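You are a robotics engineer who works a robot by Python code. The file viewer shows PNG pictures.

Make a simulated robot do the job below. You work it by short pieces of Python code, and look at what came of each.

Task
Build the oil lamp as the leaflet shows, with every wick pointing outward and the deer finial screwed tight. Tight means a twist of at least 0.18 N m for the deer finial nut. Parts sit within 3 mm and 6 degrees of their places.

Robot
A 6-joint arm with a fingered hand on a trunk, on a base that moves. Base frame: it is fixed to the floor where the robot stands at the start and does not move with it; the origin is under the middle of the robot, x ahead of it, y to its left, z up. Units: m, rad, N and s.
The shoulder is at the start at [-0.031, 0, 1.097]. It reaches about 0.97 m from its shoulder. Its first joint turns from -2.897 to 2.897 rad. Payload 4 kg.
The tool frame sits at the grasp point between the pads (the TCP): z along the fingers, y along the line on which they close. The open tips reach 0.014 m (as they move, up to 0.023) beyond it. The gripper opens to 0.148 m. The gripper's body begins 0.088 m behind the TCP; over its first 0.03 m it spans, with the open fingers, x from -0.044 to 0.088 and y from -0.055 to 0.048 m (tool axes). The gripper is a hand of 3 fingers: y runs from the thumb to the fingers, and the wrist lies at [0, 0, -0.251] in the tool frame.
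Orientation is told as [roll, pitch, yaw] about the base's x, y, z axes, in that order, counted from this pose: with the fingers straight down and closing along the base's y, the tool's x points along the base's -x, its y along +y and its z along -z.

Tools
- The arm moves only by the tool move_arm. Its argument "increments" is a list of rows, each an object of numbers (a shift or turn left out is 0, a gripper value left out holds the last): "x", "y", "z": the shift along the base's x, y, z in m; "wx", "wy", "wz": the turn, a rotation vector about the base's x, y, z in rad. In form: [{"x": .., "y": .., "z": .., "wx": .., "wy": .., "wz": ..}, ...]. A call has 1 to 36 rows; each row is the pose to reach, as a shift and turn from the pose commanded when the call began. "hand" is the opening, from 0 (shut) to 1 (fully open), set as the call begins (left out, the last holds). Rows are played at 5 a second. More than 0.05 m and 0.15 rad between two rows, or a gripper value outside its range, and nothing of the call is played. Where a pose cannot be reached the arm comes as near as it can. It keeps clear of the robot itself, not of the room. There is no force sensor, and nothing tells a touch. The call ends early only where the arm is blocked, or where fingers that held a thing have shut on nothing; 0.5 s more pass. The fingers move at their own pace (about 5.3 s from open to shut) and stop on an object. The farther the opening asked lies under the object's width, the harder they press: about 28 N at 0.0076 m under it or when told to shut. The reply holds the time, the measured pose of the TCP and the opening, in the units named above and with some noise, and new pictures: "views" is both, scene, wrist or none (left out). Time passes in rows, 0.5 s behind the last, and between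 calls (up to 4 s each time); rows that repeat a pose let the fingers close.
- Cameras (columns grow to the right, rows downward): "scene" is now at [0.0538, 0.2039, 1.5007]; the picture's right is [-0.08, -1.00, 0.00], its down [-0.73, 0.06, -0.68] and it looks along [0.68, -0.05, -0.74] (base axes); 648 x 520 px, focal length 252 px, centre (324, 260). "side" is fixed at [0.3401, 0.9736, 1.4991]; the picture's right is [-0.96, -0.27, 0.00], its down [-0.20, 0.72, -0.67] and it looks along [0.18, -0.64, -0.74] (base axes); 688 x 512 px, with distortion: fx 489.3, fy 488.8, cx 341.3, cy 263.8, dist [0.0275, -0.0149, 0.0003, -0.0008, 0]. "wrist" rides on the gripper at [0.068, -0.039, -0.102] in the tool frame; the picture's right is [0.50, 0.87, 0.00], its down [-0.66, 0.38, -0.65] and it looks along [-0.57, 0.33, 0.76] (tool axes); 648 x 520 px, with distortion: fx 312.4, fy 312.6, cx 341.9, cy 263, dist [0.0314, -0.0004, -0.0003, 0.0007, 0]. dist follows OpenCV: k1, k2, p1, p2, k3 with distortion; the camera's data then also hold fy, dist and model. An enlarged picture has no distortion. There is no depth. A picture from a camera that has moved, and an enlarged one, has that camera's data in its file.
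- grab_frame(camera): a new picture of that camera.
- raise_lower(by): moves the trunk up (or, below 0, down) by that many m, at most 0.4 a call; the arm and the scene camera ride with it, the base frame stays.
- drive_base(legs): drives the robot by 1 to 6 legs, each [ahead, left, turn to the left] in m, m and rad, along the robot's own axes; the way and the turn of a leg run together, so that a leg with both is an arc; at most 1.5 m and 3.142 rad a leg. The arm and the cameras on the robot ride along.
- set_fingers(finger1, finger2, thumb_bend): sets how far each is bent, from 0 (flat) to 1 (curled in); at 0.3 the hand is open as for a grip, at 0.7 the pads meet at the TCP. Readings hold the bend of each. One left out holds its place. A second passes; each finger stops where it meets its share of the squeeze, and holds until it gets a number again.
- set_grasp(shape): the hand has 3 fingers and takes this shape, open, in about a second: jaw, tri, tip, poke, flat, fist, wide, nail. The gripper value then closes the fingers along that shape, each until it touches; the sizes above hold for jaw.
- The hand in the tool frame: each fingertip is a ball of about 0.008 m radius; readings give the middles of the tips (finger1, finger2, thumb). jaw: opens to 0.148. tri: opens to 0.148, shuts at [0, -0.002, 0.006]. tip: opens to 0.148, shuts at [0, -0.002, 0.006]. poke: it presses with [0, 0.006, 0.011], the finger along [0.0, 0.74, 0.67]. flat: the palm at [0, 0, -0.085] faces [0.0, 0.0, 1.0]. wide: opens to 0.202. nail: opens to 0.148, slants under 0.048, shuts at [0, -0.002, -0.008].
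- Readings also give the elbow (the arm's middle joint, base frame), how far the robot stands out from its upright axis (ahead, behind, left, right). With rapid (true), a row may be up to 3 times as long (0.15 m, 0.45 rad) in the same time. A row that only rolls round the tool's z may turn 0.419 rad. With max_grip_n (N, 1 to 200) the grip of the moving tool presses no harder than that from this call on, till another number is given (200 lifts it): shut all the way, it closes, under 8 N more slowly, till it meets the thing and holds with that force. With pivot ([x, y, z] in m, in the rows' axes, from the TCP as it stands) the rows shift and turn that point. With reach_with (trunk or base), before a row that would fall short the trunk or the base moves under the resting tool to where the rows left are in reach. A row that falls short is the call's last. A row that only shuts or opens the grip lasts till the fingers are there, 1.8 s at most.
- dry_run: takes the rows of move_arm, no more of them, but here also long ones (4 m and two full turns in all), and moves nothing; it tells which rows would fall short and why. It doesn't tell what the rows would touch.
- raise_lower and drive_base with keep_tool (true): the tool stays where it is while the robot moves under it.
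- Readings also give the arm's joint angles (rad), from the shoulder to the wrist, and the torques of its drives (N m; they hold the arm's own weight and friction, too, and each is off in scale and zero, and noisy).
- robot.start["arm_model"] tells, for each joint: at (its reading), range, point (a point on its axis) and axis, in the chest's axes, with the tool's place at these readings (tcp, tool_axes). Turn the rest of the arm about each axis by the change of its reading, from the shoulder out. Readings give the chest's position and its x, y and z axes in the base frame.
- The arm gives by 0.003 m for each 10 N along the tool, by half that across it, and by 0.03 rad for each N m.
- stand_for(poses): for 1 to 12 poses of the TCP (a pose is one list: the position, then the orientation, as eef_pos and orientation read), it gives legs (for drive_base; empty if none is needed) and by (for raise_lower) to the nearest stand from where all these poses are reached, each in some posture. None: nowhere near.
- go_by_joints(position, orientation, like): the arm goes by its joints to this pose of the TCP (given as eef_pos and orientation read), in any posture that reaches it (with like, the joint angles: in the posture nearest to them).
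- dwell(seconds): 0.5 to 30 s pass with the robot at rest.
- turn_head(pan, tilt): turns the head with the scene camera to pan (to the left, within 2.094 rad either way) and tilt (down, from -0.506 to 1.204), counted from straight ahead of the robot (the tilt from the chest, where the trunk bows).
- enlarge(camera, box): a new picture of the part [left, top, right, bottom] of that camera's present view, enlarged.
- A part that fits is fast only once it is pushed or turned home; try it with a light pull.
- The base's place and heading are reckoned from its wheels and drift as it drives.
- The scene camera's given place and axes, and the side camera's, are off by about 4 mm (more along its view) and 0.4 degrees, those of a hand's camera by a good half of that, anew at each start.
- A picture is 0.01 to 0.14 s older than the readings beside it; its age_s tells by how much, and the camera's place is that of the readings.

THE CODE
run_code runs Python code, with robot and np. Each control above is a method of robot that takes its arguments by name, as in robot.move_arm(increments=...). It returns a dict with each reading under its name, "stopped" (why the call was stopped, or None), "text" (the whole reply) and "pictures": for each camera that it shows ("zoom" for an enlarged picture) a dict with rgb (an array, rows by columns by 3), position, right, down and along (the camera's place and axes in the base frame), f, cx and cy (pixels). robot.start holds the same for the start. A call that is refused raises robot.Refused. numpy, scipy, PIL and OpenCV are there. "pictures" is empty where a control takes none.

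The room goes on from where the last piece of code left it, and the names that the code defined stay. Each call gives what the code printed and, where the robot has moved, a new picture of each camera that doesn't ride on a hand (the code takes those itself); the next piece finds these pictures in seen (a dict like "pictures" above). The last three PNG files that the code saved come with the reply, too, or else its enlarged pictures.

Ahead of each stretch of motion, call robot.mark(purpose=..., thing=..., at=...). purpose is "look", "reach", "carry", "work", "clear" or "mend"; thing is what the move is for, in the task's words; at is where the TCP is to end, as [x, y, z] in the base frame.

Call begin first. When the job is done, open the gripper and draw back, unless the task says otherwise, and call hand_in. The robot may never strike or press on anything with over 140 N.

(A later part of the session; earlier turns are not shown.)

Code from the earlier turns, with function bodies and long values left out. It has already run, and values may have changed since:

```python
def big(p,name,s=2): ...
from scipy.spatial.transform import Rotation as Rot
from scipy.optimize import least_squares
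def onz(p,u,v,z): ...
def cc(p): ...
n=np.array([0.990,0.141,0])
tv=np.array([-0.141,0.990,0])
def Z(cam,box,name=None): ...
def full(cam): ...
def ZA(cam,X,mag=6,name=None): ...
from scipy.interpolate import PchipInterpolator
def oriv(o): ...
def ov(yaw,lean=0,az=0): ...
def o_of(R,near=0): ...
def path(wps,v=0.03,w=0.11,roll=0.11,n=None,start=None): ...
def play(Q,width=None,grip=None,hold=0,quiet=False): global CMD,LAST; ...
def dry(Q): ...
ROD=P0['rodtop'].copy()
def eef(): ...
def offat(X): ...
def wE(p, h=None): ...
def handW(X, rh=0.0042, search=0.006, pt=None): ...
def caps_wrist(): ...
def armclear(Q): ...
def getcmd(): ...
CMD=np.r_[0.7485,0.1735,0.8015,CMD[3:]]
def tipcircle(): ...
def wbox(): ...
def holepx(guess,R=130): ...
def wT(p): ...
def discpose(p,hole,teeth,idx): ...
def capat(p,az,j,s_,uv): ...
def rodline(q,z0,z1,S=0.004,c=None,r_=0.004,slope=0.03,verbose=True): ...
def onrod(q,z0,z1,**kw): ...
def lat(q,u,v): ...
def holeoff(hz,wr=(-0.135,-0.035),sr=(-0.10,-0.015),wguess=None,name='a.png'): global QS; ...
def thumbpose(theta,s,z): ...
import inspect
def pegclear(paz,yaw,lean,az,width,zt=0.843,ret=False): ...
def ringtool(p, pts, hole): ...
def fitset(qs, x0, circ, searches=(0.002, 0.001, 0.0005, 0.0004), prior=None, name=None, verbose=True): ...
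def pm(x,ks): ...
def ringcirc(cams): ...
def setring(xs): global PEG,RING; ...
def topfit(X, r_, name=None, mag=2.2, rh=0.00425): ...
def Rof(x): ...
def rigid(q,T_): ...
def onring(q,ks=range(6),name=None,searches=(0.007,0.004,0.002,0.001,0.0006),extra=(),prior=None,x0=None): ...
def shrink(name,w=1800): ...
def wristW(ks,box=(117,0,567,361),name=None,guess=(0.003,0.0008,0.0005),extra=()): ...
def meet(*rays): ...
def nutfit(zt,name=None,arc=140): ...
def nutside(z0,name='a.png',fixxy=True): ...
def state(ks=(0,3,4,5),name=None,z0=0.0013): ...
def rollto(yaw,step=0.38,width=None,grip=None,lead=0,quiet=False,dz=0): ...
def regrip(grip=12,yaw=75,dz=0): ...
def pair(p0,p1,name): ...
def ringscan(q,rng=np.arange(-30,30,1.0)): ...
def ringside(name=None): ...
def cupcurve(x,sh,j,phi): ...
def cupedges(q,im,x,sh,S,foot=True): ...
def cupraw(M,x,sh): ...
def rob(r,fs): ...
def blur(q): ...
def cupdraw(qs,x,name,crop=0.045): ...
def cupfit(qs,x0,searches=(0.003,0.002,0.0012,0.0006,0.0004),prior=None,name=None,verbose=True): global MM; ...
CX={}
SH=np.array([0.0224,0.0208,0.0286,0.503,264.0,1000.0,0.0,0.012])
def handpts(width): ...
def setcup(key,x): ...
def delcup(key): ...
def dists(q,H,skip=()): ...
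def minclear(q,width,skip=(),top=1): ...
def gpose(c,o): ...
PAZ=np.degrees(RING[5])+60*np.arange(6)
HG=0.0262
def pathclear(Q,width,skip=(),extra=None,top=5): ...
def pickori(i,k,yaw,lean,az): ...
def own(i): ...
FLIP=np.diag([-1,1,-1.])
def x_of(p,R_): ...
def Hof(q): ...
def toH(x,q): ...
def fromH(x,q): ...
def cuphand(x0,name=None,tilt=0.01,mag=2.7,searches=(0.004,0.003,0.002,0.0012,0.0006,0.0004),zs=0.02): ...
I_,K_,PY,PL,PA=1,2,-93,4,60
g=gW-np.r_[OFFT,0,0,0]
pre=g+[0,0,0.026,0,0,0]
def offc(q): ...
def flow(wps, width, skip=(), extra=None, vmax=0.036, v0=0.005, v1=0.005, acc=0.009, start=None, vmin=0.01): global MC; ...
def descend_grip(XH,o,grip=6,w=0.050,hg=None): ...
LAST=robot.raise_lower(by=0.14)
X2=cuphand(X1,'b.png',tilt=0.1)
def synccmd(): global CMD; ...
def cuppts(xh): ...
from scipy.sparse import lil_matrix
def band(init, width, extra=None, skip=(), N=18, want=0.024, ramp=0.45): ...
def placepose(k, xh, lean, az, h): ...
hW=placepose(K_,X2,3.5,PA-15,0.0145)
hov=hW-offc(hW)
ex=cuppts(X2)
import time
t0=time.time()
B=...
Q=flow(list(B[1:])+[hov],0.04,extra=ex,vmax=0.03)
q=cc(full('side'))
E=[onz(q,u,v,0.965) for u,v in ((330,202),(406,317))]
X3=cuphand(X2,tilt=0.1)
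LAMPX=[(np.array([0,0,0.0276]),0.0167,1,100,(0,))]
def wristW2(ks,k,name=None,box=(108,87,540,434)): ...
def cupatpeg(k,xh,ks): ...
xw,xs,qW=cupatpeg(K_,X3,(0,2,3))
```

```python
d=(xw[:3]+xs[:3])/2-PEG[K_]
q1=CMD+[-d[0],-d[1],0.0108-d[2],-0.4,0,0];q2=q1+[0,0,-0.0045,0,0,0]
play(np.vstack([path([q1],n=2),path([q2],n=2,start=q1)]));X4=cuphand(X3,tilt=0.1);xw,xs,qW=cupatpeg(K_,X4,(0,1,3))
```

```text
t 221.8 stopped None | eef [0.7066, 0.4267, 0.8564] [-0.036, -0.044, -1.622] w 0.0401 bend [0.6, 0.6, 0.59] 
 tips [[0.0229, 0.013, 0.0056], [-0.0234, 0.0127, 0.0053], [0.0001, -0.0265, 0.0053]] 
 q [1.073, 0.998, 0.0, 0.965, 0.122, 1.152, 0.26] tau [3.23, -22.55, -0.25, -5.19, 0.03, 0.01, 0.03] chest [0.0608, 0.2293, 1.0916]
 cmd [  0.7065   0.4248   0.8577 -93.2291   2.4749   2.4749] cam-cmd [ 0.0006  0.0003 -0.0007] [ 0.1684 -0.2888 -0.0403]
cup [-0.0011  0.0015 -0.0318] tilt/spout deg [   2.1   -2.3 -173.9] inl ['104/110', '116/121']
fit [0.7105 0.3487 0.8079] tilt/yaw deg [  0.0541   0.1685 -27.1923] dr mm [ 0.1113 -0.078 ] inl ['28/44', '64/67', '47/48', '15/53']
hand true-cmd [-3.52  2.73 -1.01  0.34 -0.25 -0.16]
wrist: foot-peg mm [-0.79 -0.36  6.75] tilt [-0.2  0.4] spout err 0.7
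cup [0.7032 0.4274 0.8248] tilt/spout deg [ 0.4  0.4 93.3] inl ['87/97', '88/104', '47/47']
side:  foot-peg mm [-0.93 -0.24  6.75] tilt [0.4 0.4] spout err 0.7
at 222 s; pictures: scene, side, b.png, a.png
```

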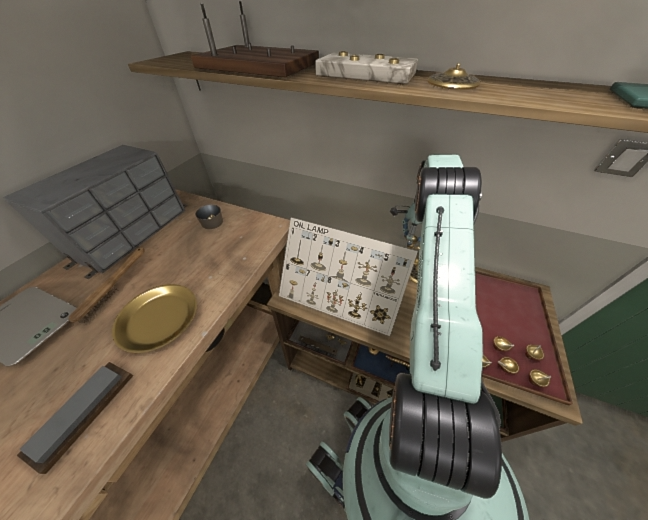

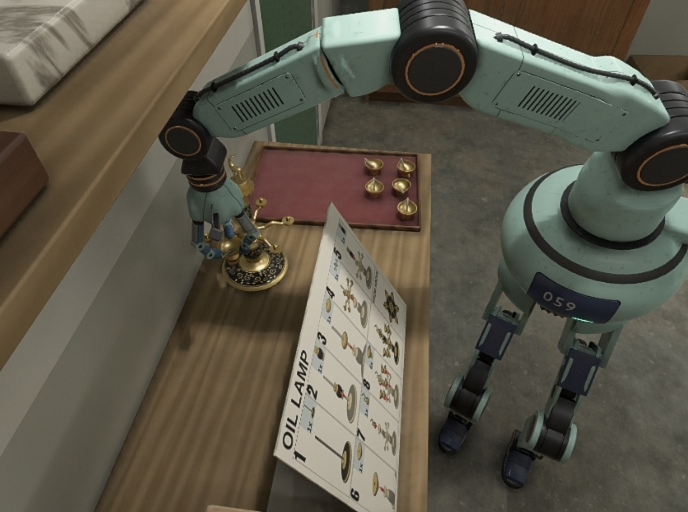

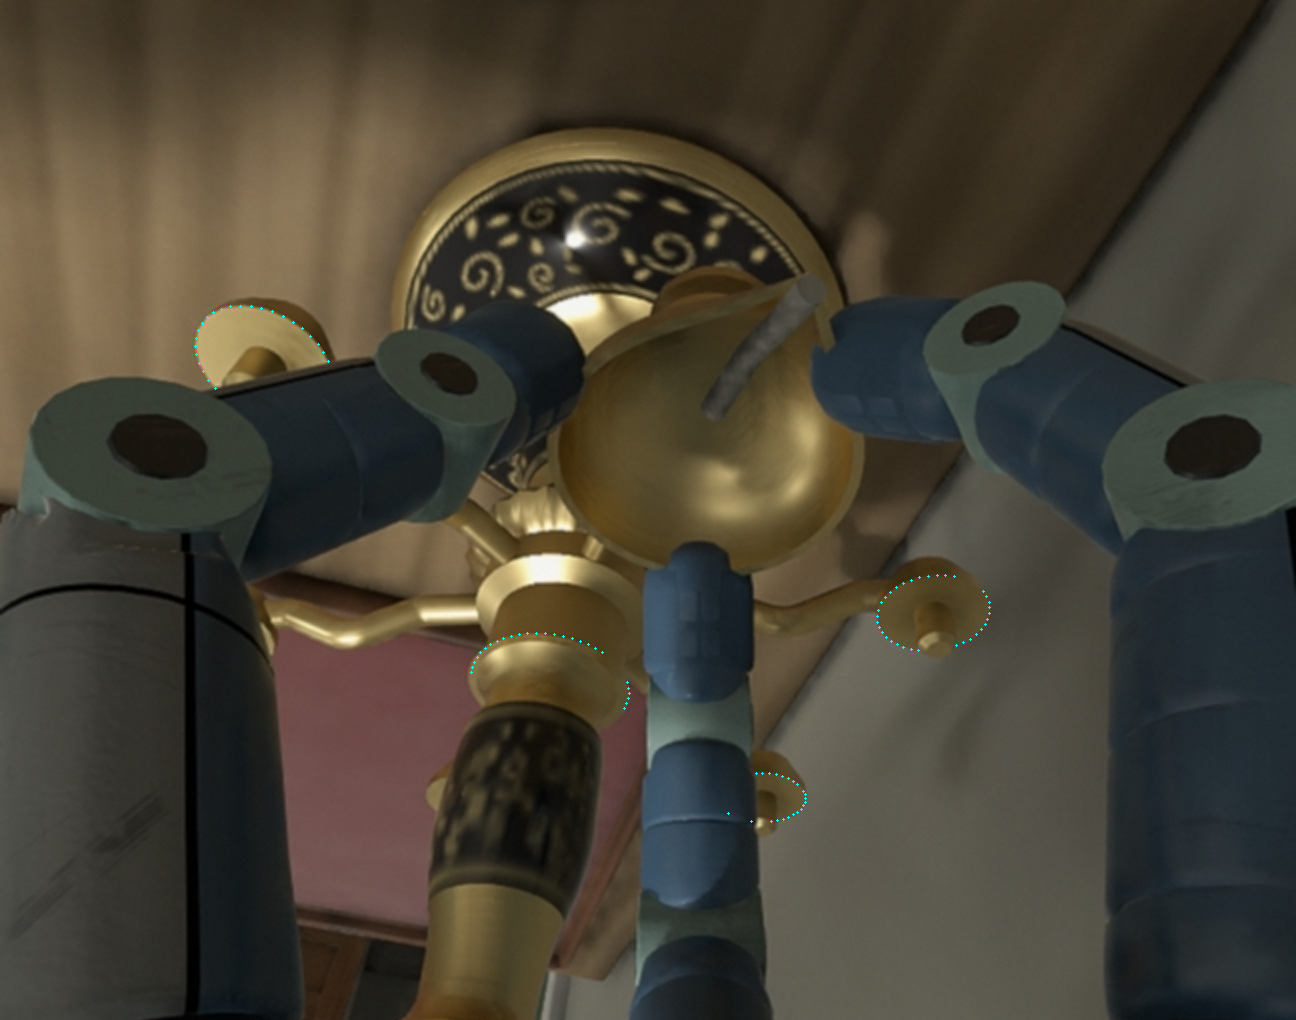

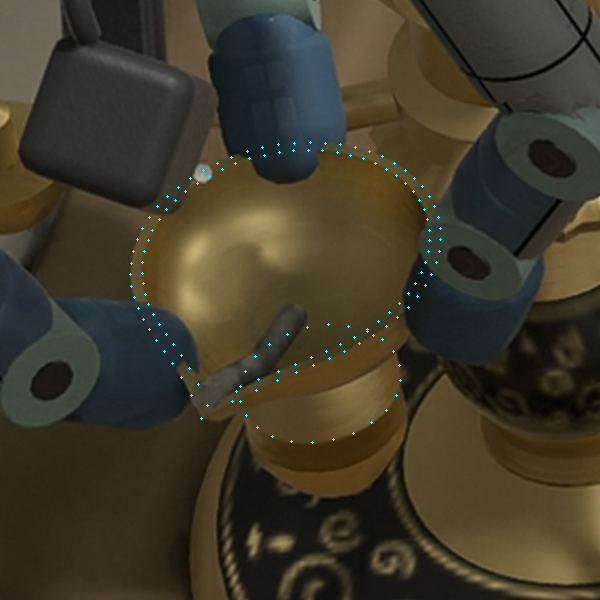

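```python
d=(xw[:3]+xs[:3])/2-PEG[K_]
q2=CMD+[-0.6*d[0],-0.6*d[1],-0.0006-d[2],-0.5,0,0]
play(path([q2],n=3));X5=cuphand(X4,tilt=0.1);xw,xs,qW=cupatpeg(K_,X5,(0,1,3))
```

```text
t 222.7 stopped None | eef [0.708, 0.4256, 0.8495] [-0.037, -0.046, -1.632] w 0.0403 bend [0.6, 0.6, 0.59] 
 tips [[0.0231, 0.0122, 0.0065], [-0.0234, 0.0127, 0.0053], [0.0001, -0.0265, 0.0053]] 
 q [1.072, 1.007, 0.0, 0.967, 0.122, 1.141, 0.269] tau [3.47, -21.66, -0.28, -5.05, 0.04, -0.08, 0.04] chest [0.0607, 0.2293, 1.0916]
 cmd [  0.7071   0.425    0.8503 -93.7291   2.4749   2.4749] cam-cmd [ 0.0009  0.0008 -0.002 ] [ 0.2863 -0.1977 -0.0881]
cup [-0.001   0.0017 -0.0317] tilt/spout deg [   1.9   -2.3 -174.3] inl ['103/110', '113/118']
fit [0.712  0.3474 0.8079] tilt/yaw deg [  0.0927   0.2462 -27.1131] dr mm [0.1143 0.0815] inl ['24/45', '63/66', '36/36', '20/52']
hand true-cmd [-4.03  2.65 -0.41  0.19 -0.19 -0.15]
wrist: foot-peg mm [-0.66 -0.37  0.12] tilt [-0.1  0.5] spout err -0.4
cup [0.7032 0.4272 0.8182] tilt/spout deg [ 0.4  0.8 92.5] inl ['88/101', '89/107', '33/48']
side:  foot-peg mm [-0.99 -0.43  0.12] tilt [0.4 0.8] spout err -0.0
at 223 s; pictures: scene, side, b.png, a.png
```

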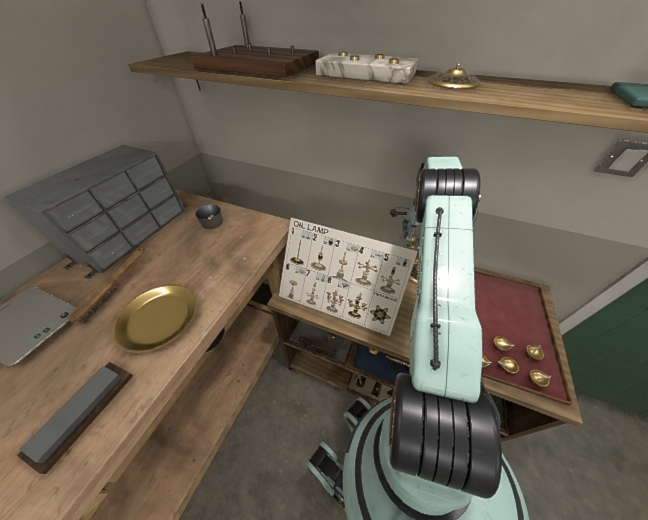

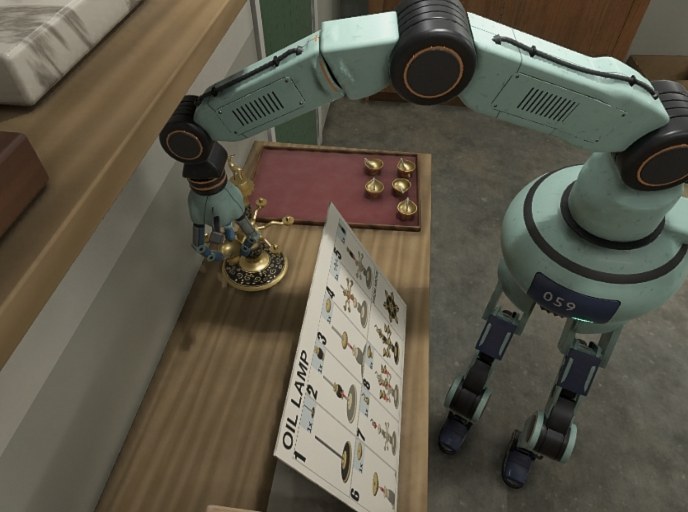

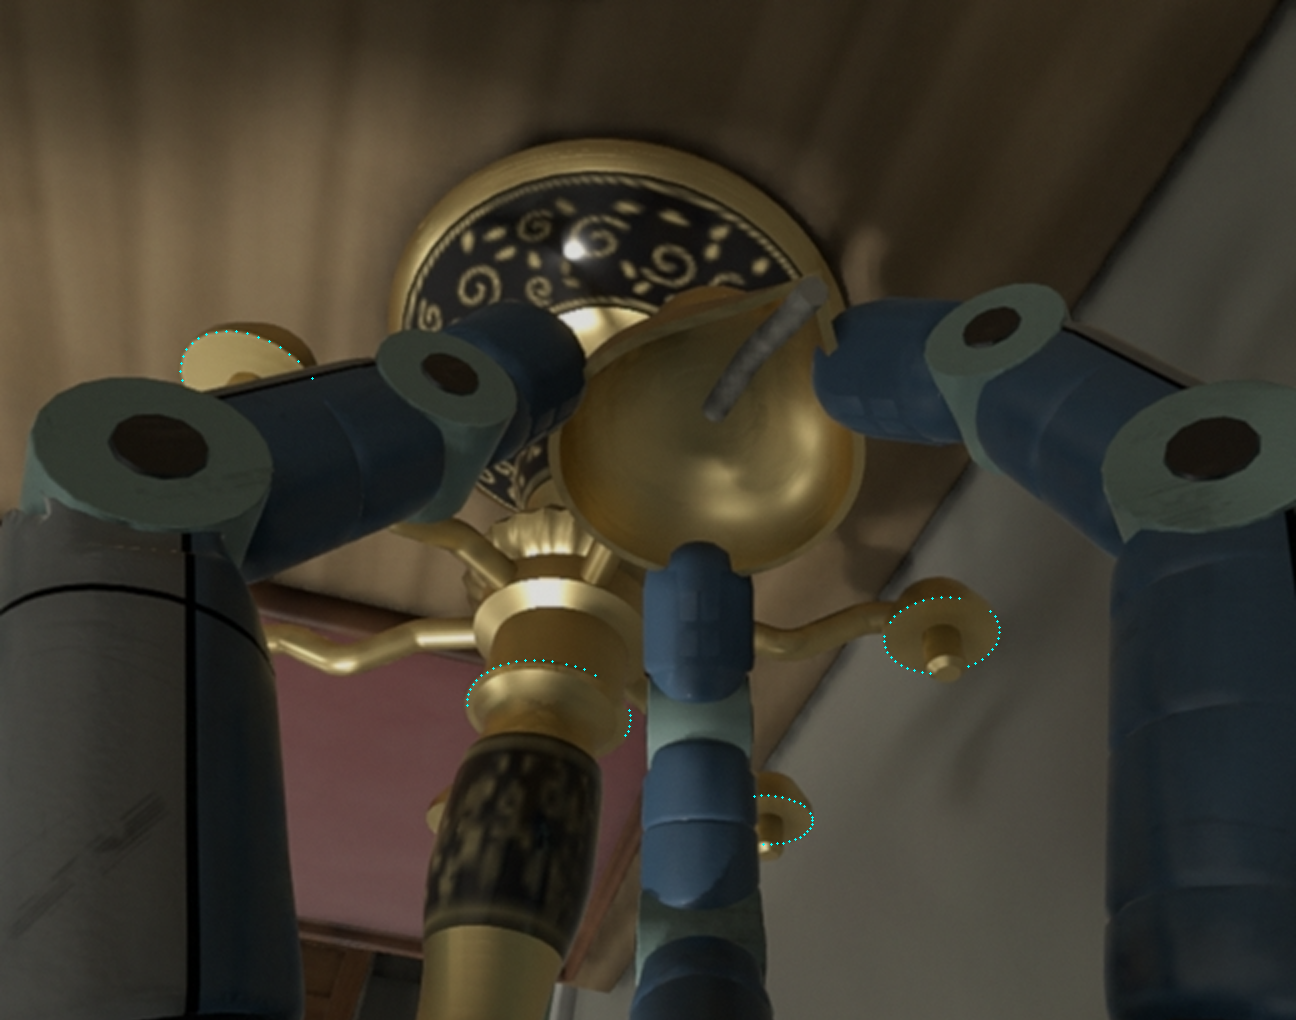

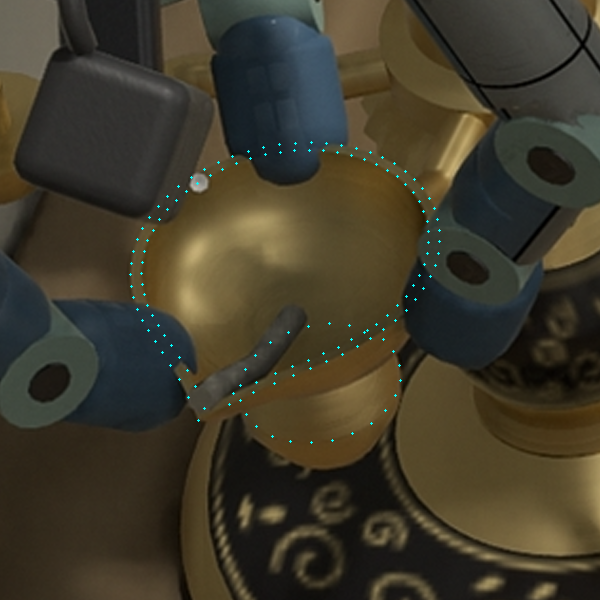

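```python
PLACED={}
def plan_next(I,K,py,gl,pa,mids,hg,wopen=0.048,up=(0,0,0.013)):
    global I_,K_,PY,PA,HG,g,pre,Q
    I_,K_,PY,PA,HG=I,K,py,pa,hg
    gW=gpose(CX[I][:3],pickori(I,K,py,gl,pa));g=gW-offc(gW);pre=g+[0,0,0.025,0,0,0];print('grasp',g,minclear(gW,0.05,skip=own(I)))
    S=CMD+np.r_[up,0,0,0];E=pre+[0,0,0.012,0,0,0];L=np.r_[0,np.cumsum(np.linalg.norm(np.diff(np.array([S[:3]]+list(mids)+[E[:3]]),axis=0),axis=1))]
    init=[S]+[np.r_[m,S[3:]+(E[3:]-S[3:])*l/L[-1]] for m,l in zip(mids,L[1:])]+[E]
    B=band(init,wopen);print(B[::2,:4].round(3));Q=flow(list(B)+[pre],wopen,vmin=0.008);dry(Q);print([minclear(q+offc(q),wopen)[0][:2] for q in Q])
PLACED[K_]=xs;setcup('k%d'%K_,xs)
plan_next(2,1,-88,5,165,[(0.66,0.44,0.895),(0.612,0.35,0.90),(0.585,0.18,0.88)],0.025,up=(0.0005,0.0005,0.013))
```

```text
grasp [   0.534    -0.0378    0.7398 -143.4389   -1.6741    4.7114] [(14.1, 'floor', 'th')]
[[   0.708    0.426    0.863  -93.729]
 [   0.687    0.453    0.89   -95.526]
 [   0.663    0.446    0.902  -99.188]
 [   0.64     0.41     0.9   -103.912]
 [   0.62     0.352    0.889 -109.248]
 [   0.6      0.279    0.87  -115.502]
 [   0.581    0.196    0.847 -122.747]
 [   0.562    0.106    0.821 -130.683]
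 [   0.543    0.011    0.792 -139.099]]
clear mm: [('k2', (0.7, 'f2', 0)), ('k2w', (3.5, 'f1', 0)), ('plate', (5.7, 'f2', 2)), ('plate2', (10.0, 'f2', 3)), ('c2w', (13.9, 'f1', 119)), ('k2f', (14.6, 'f1', 0))]
rows 23
forearm-shelf (np.float64(0.024), 5, np.float64(0.18)) forearm-leaflet (np.float64(0.1356), 10, np.float64(0.0)) last reach 0.503
dry: every row is in reach
[(1.6, 'k2'), (5.0, 'k2w'), (8.2, 'k2w'), (18.4, 'plate'), (27.2, 'plate'), (22.3, 'plate'), (21.8, 'plate'), (30.4, 'deer'), (19.8, 'leaflet'), (20.0, 'plate'), (24.6, 'plate'), (29.7, 'peg4'), (45.3, 'peg4'), (68.1, 'dish4'), (98.1, 'dish4'), (89.8, 'c3'), (71.2, 'c3'), (56.5, 'c3'), (43.9, 'c3'), (30.3, 'c3w'), (30.4, 'c3w'), (19.8, 'c2w'), (11.2, 'c2w')]
at 223 s; pictures: scene, side
```

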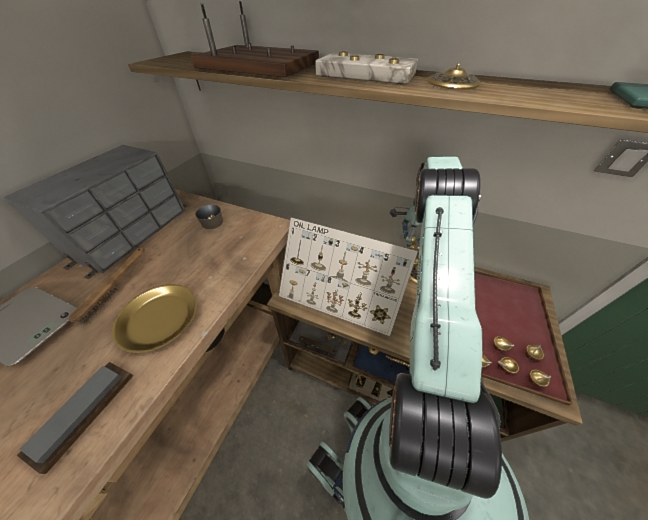

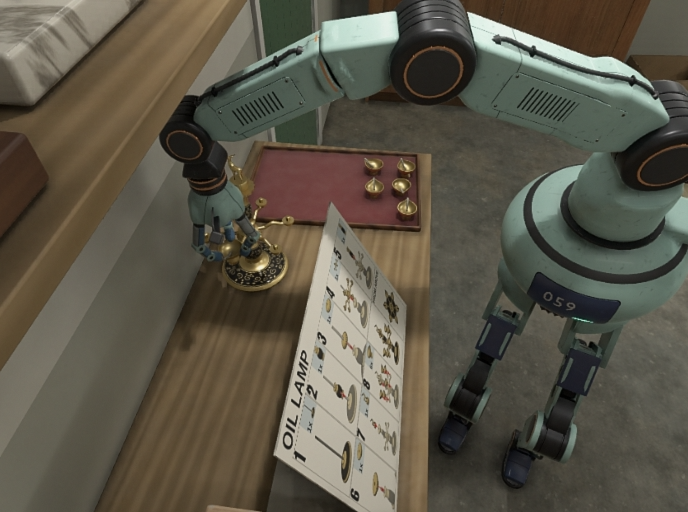

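```python
def checkplaced(name='c.png'):
    q=cc(ZA('side',ROD+[0,0,-0.085],4.3,name))
    for k in PLACED:
        x=cupfit([q],np.r_[PEG[k],0,0,np.radians(PAZ[k])],searches=(0.002,0.0012,0.0006,0.0004),prior=[.01,.01,1e-5,.02,.02,.2],verbose=False)
        print('peg',k,'off mm',((x[:3]-PEG[k])*1e3).round(1),'tilt',np.degrees(x[3:5]).round(1),'spout err %.1f'%((np.degrees(x[5])-PAZ[k]+180)%360-180),['%d/%d'%((abs(r)<2).sum(),len(r)) for r in cupraw(MM,x,SH)])
def go_next(wopen=0.048):
    robot.mark(purpose='clear',thing='cup',at=list(map(float,CMD[:3])))
    play([CMD],width=wopen,quiet=True)
    robot.mark(purpose='reach',thing='cup',at=list(map(float,pre[:3])))
    play(Q);checkplaced();e=toH(CX[I_],CMD+offc(CMD));x=cuphand(e);print('vs expected mm',(x[:3]-e[:3])*1e3)
    assert np.linalg.norm(x[:3]-e[:3])<0.005 and min((abs(r)<2).sum() for r in cupraw(MM,x,SH))>90
    return x
XH=go_next();XG=descend_grip(XH,g[3:]);ZA('side',CX[I_][:3]+[0,0,0.03],6,'b.png')
```

```text
t 228.8 stopped None | eef [0.535, -0.0361, 0.766] [0.085, -0.025, -2.502] w 0.0484 bend [0.57, 0.57, 0.57] 
 tips [[0.0267, 0.0157, 0.0059], [-0.0266, 0.0162, 0.006], [-0.0008, -0.0319, 0.0059]] 
 q [1.843, 0.953, 0.0, 1.672, 0.208, 0.503, 0.241] tau [2.8, -19.07, -0.18, -3.9, -0.08, -0.17, 0.07] chest [0.0613, 0.2298, 1.0923]
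 cmd [   0.534    -0.0378    0.7648 -143.4389   -1.6741    4.7114] cam-cmd [0.0003 0.0025 0.0005] [ 0.0087 -0.0303 -0.0318]
peg 2 off mm [-0.9 -0.3  0. ] tilt [-0.   0.1] spout err -0.3 ['130/140', '136/140', '6/46']
cup [ 0.0009 -0.003  -0.058 ] tilt/spout deg [  1.2   4.6 120. ] inl ['131/134', '136/137']
vs expected mm [ 2.2217  1.1986 -2.1974]
cup [-0.0011 -0.0023 -0.0324] tilt/spout deg [  1.3   4.6 120. ] inl ['139/140', '140/140']
grip centre error mm [-0.5005 -0.3438 -1.469 ] tau [3.35, -19.31, -0.34, -3.71, 0.06, -0.14, -0.01]
t 231.2 stopped None | eef [0.5334, -0.0382, 0.7395] [0.085, -0.025, -2.502] w 0.0403 bend [0.6, 0.6, 0.59] 
 tips [[0.0227, 0.0127, 0.0049], [-0.0249, 0.0132, 0.0062], [0.0003, -0.0267, 0.0061]] 
 q [1.841, 1.007, 0.0, 1.655, 0.222, 0.466, 0.227] tau [3.22, -18.76, -0.36, -3.94, -0.01, -0.09, 0.02] chest [0.0613, 0.2297, 1.0923]
 cmd [   0.533    -0.0403    0.7387 -143.4389   -1.6741    4.7114] cam-cmd [0.0004 0.0006 0.0006] [ 0.1151 -0.1937  0.0167]
tip circle [-0.0012  0.0002  0.027 ] z [0.0049 0.0062 0.0061]
cup [-0.002  -0.0037 -0.0317] tilt/spout deg [  2.2   5.5 119.7] inl ['105/108', '114/121']
at 231 s; pictures: scene, side, c.png, a.png, b.png
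```

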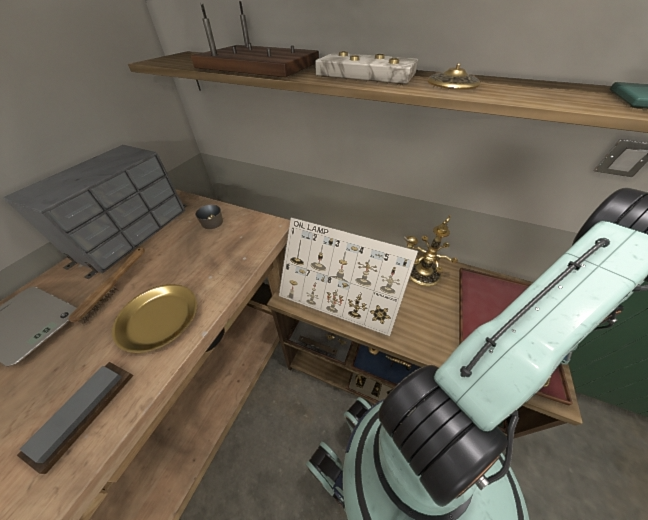

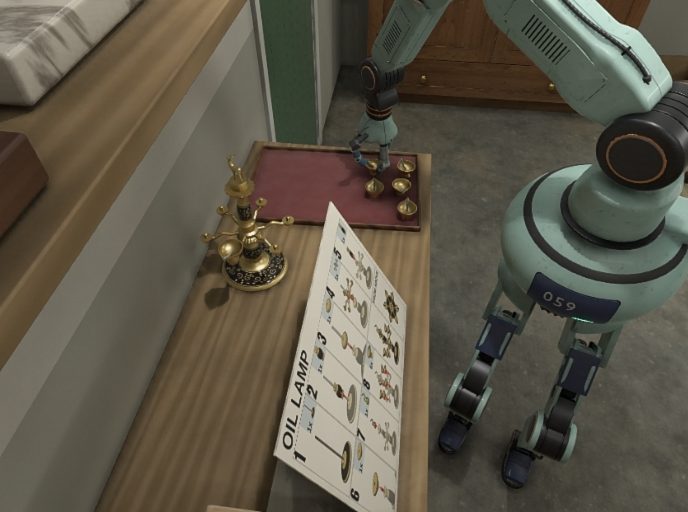

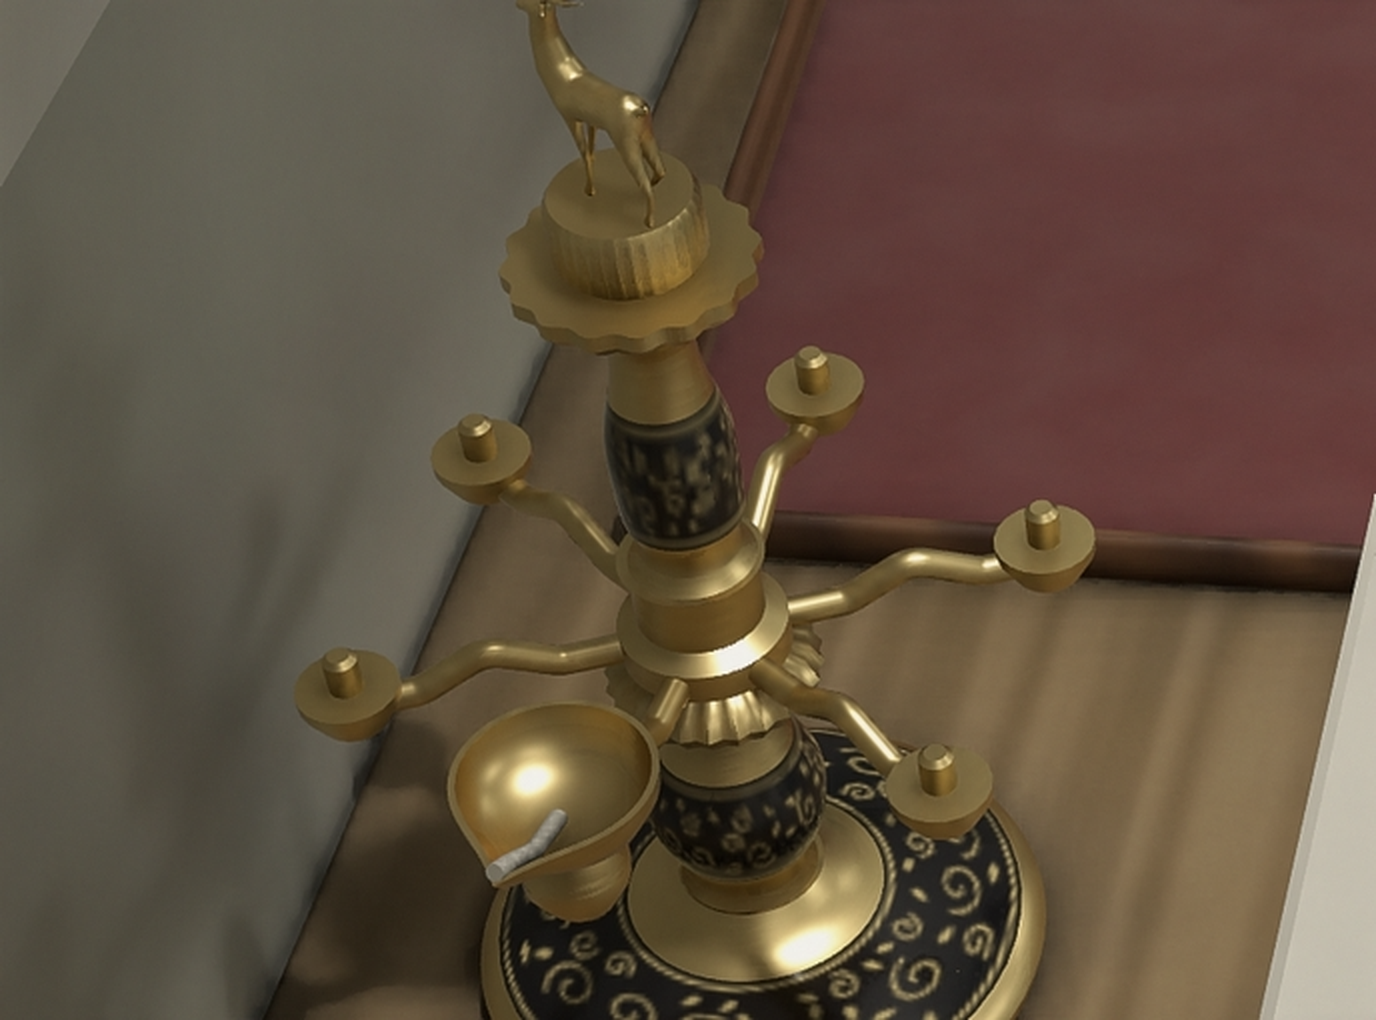

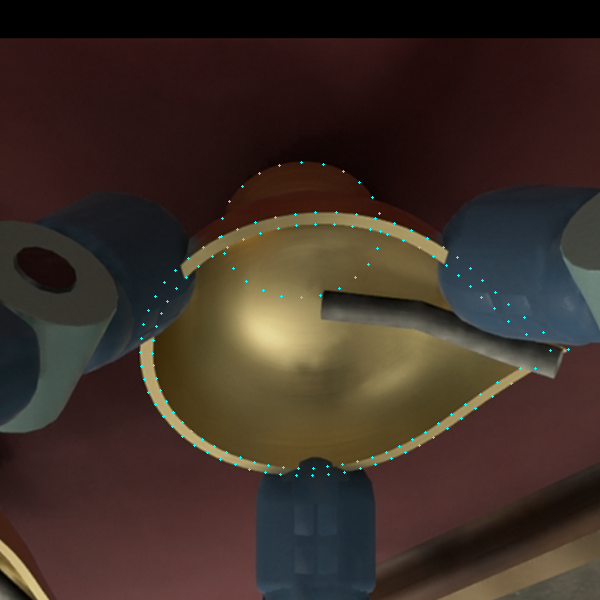

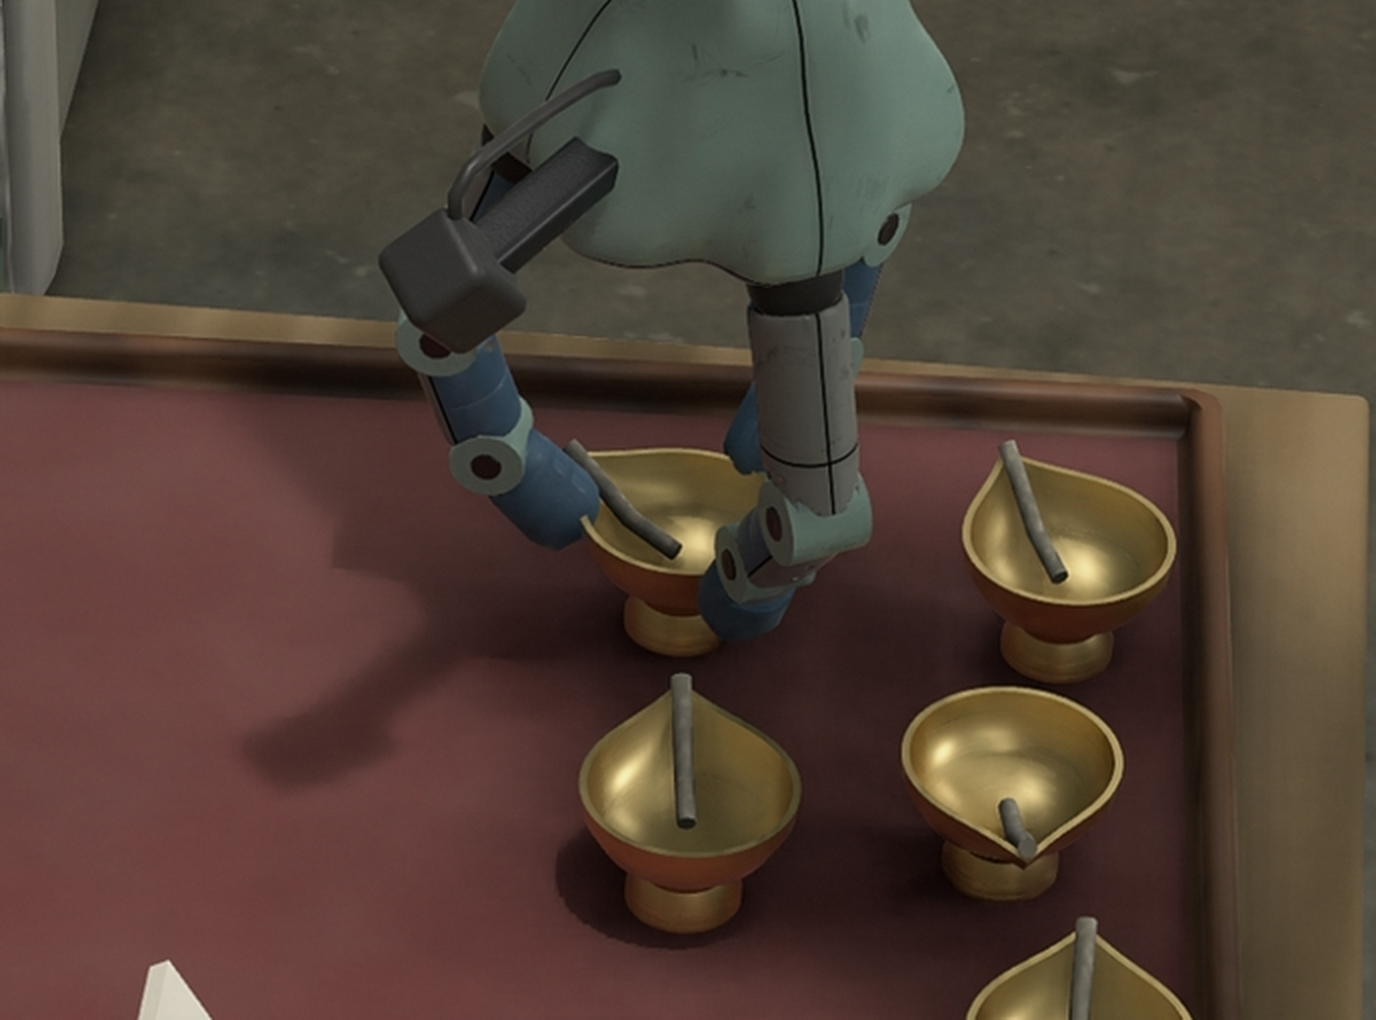

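```python
def lift(dz=0.036):
    delcup('c%d'%I_);robot.mark(purpose='carry',thing='cup',at=list(map(float,PEG[K_]+[0,0,0.032])))
    play(path([CMD+[0,0,dz,0,0,0]],n=5));tipcircle();X1=cuphand(XG,'a.png',tilt=0.1);assert np.linalg.norm(X1[:3]-XG[:3])<0.002;return X1
def plan_carry(X1,lean,az,mids,app=(0,0,0.008),h=0.0145):
    global hov,Q,ex
    hW=placepose(K_,X1,lean,az,h);hov=hW-offc(hW);ex=cuppts(X1);print(hov,minclear(hW,0.04,top=4),minclear(hW-[0,0,h,0,0,0],0.046,top=4))
    S=CMD;E=hov+np.r_[app,0,0,0];L=np.r_[0,np.cumsum(np.linalg.norm(np.diff(np.array([S[:3]]+list(mids)+[E[:3]]),axis=0),axis=1))]
    B=band([S]+[np.r_[m,S[3:]+(E[3:]-S[3:])*l/L[-1]] for m,l in zip(mids,L[1:])]+[E],0.04,ex,N=20);print(B[1::2,:4].round(3))
    Q=flow(list(B[1:])+[hov],0.04,extra=ex,vmax=0.032,v1=0.003,acc=0.007,vmin=0.008);dry(Q);print([minclear(q+offc(q),0.04)[0][:2] for q in Q])
X1=lift();plan_carry(X1,7,163,[(0.57,0.12,0.86),(0.61,0.33,0.905),(0.66,0.445,0.91),(0.745,0.44,0.905)],app=(0,0.001,0.008))
```

```text
t 232.6 stopped None | eef [0.5337, -0.04, 0.7738] [0.085, -0.025, -2.502] w 0.0396 bend [0.6, 0.6, 0.59] 
 tips [[0.0227, 0.0127, 0.0049], [-0.0249, 0.0132, 0.0062], [0.0, -0.0274, 0.0055]] 
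 q [1.854, 0.937, 0.0, 1.674, 0.202, 0.517, 0.237] tau [3.09, -18.76, -0.29, -4.1, -0.09, -0.14, 0.07] chest [0.0613, 0.2297, 1.0923]
 cmd [   0.533    -0.0403    0.7747 -143.4389   -1.6741    4.7114] cam-cmd [ 0.0001  0.001  -0.0012] [ 0.0708 -0.0623  0.0635]
tip circle [-0.0012 -0.0002  0.0272] z [0.0049 0.0062 0.0055]
cup [-0.002  -0.0033 -0.0319] tilt/spout deg [  2.1   4.5 119.7] inl ['108/110', '117/122']
cup tilt at peg [-2.1  0.1]
[  0.7797   0.3867   0.8656 -87.2339  -6.6941   2.0466] [(6.9, 'plate', 'th'), (8.6, 'wall', 'palm'), (9.0, 'deer', 'palm'), (10.8, 'head', 'palm')] [(7.7, 'plate', 'th'), (8.2, 'wall', 'f1'), (9.0, 'deer', 'palm'), (10.2, 'nut', 'palm')]
[[   0.542    0.007    0.792 -140.471]
 [   0.559    0.099    0.826 -134.643]
 [   0.577    0.187    0.857 -128.913]
 [   0.596    0.267    0.885 -123.235]
 [   0.617    0.338    0.907 -117.573]
 [   0.642    0.395    0.922 -111.861]
 [   0.671    0.432    0.928 -105.948]
 [   0.706    0.442    0.921  -99.804]
 [   0.744    0.425    0.902  -93.605]
 [   0.78     0.388    0.874  -87.234]]
clear mm: [('plate', (6.3, 'th', 119)), ('wall', (8.5, 'palm', 118)), ('peg1', (8.6, 'part', 119)), ('deer', (9.5, 'palm', 119)), ('head', (11.0, 'palm', 119)), ('plate2', (12.3, 'th', 118))]
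rows 25
forearm-shelf (np.float64(0.0121), 18, np.float64(0.18)) forearm-leaflet (np.float64(0.146), 12, np.float64(0.0)) last reach 0.679
dry: every row is in reach
[(31.2, 'c3w'), (27.4, 'c3w'), (31.9, 'c3w'), (45.1, 'c3w'), (57.8, 'c3'), (72.9, 'c3'), (88.5, 'c3'), (109.5, 'c3'), (96.2, 'leaflet'), (72.0, 'leaflet'), (53.4, 'leaflet'), (45.5, 'leaflet'), (31.1, 'plate'), (21.9, 'plate'), (22.7, 'leaflet'), (36.0, 'leaflet'), (24.9, 'plate'), (21.8, 'plate'), (21.8, 'plate'), (22.7, 'plate'), (27.7, 'plate'), (20.2, 'deer'), (12.2, 'wall'), (6.4, 'plate'), (6.9, 'plate')]
at 233 s; pictures: scene, side, a.png
```

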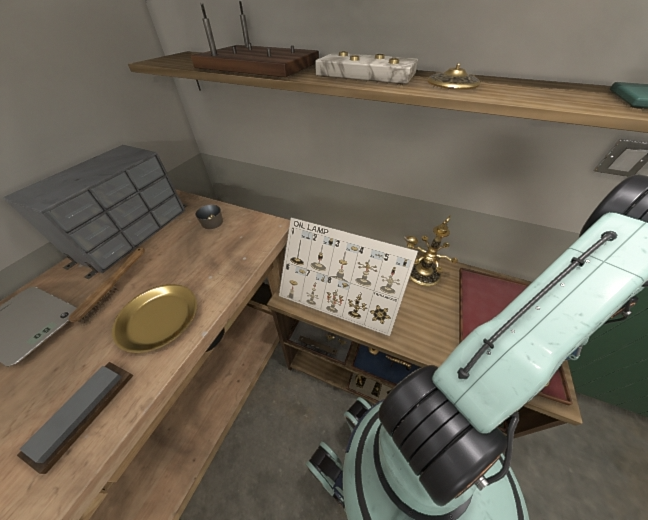

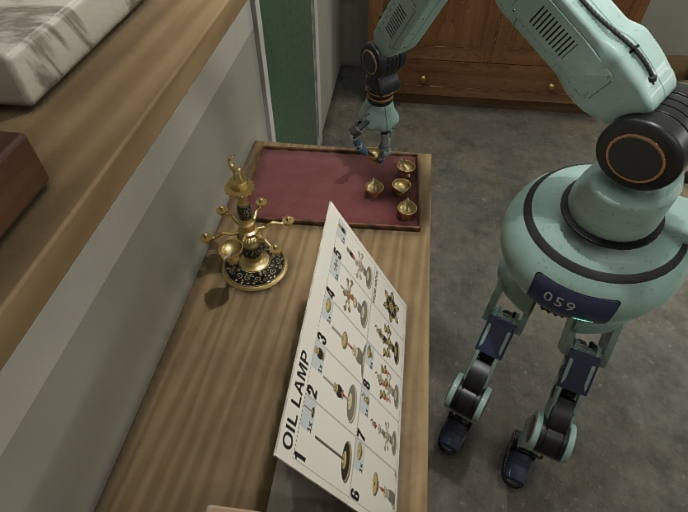

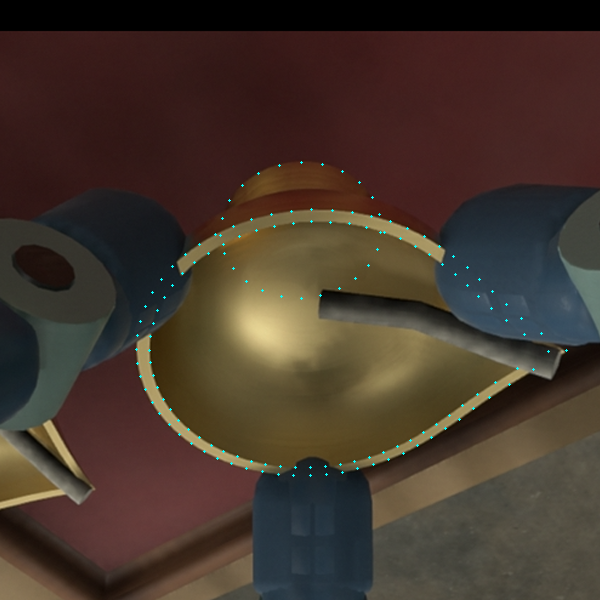

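```python
src=inspect.getsource(band).replace("[:4],pen])","[:4],pen,2*max(0,G[i,2]-0.902)])").replace("m=12+K","m=13+K");exec(src)
plan_carry(X1,7,163,[(0.57,0.12,0.85),(0.61,0.33,0.9),(0.66,0.445,0.9),(0.745,0.44,0.9)],app=(0,0.001,0.008))
assert MC>5
robot.mark(purpose='carry',thing='cup',at=list(map(float,hov[:3])))
play(Q);tipcircle();X3=cuphand(X1,tilt=0.1);xw,xs,qW=cupatpeg(K_,X3,(0,1,3,4,5));ZA('side',PEG[K_]+[0,0,0.06],4,'c.png')
```

```text
cup tilt at peg [-2.1  0.1]
[  0.7797   0.3867   0.8656 -87.2339  -6.6941   2.0466] [(6.9, 'plate', 'th'), (8.6, 'wall', 'palm'), (9.0, 'deer', 'palm'), (10.8, 'head', 'palm')] [(7.7, 'plate', 'th'), (8.2, 'wall', 'f1'), (9.0, 'deer', 'palm'), (10.2, 'nut', 'palm')]
[[   0.543    0.008    0.79  -140.336]
 [   0.561    0.102    0.817 -134.27 ]
 [   0.579    0.191    0.841 -128.377]
 [   0.597    0.274    0.861 -122.665]
 [   0.618    0.347    0.879 -117.162]
 [   0.642    0.404    0.893 -111.709]
 [   0.672    0.44     0.902 -105.958]
 [   0.709    0.446    0.905  -99.803]
 [   0.746    0.426    0.898  -93.519]
 [   0.78     0.388    0.874  -87.234]]
clear mm: [('plate', (6.3, 'th', 119)), ('wall', (8.5, 'palm', 118)), ('peg1', (8.6, 'part', 119)), ('deer', (9.5, 'palm', 119)), ('head', (11.0, 'palm', 119)), ('plate2', (12.3, 'th', 118))]
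rows 25
forearm-shelf (np.float64(0.0199), 19, np.float64(0.2)) forearm-leaflet (np.float64(0.1213), 12, np.float64(0.0)) last reach 0.679
dry: every row is in reach
[(30.8, 'c3w'), (26.3, 'c3w'), (29.8, 'c3w'), (42.3, 'c3w'), (52.7, 'c3'), (65.7, 'c3'), (80.8, 'c3'), (102.0, 'c3'), (86.3, 'dish4'), (60.1, 'dish4'), (39.8, 'peg4'), (25.9, 'peg4'), (26.5, 'plate'), (20.3, 'leaflet'), (23.9, 'leaflet'), (35.9, 'deer'), (24.6, 'plate'), (21.5, 'plate'), (21.5, 'plate'), (23.6, 'plate'), (28.9, 'plate'), (20.3, 'wall'), (12.1, 'wall'), (6.5, 'plate'), (6.9, 'plate')]
t 238.1 stopped None | eef [0.7788, 0.3877, 0.8632] [0.117, -0.039, -1.521] w 0.04 bend [0.6, 0.6, 0.59] 
 tips [[0.0237, 0.0126, 0.0062], [-0.0249, 0.0132, 0.0062], [0.0, -0.0277, 0.0051]] 
 q [1.141, 1.093, 0.0, 0.773, 0.103, 1.1, 0.11] tau [3.67, -23.13, -0.27, -5.84, 0.01, -0.13, 0.03] chest [0.0613, 0.2297, 1.0923]
 cmd [  0.7797   0.3867   0.8656 -87.2339  -6.6941   2.0466] cam-cmd [-0.0012  0.0014 -0.0016] [ 0.1447 -0.0392 -0.1731]
tip circle [-0.0008 -0.0001  0.0276] z [0.0062 0.0062 0.0051]
cup [-0.0017 -0.0035 -0.0321] tilt/spout deg [  1.7   4.9 119.4] inl ['99/108', '116/123']
fit [0.7108 0.3491 0.8087] tilt/yaw deg [  0.2098   0.0279 -27.2374] dr mm [ 0.0013 -0.8067] inl ['70/77', '3/20', '6/11', '32/43']
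hand true-cmd [-4.88  1.78 -2.93  0.35 -0.23 -0.14]
wrist: foot-peg mm [-1.43 -1.17 12.34] tilt [-1.9  0.5] spout err 0.0
cup [0.7761 0.3898 0.8303] tilt/spout deg [-1.4  0.3 32.4] inl ['95/105', '100/120', '36/40']
side:  foot-peg mm [-0.41 -0.28 12.34] tilt [-1.4  0.3] spout err -0.1
at 238 s; pictures: scene, side, b.png, a.png, c.png
```

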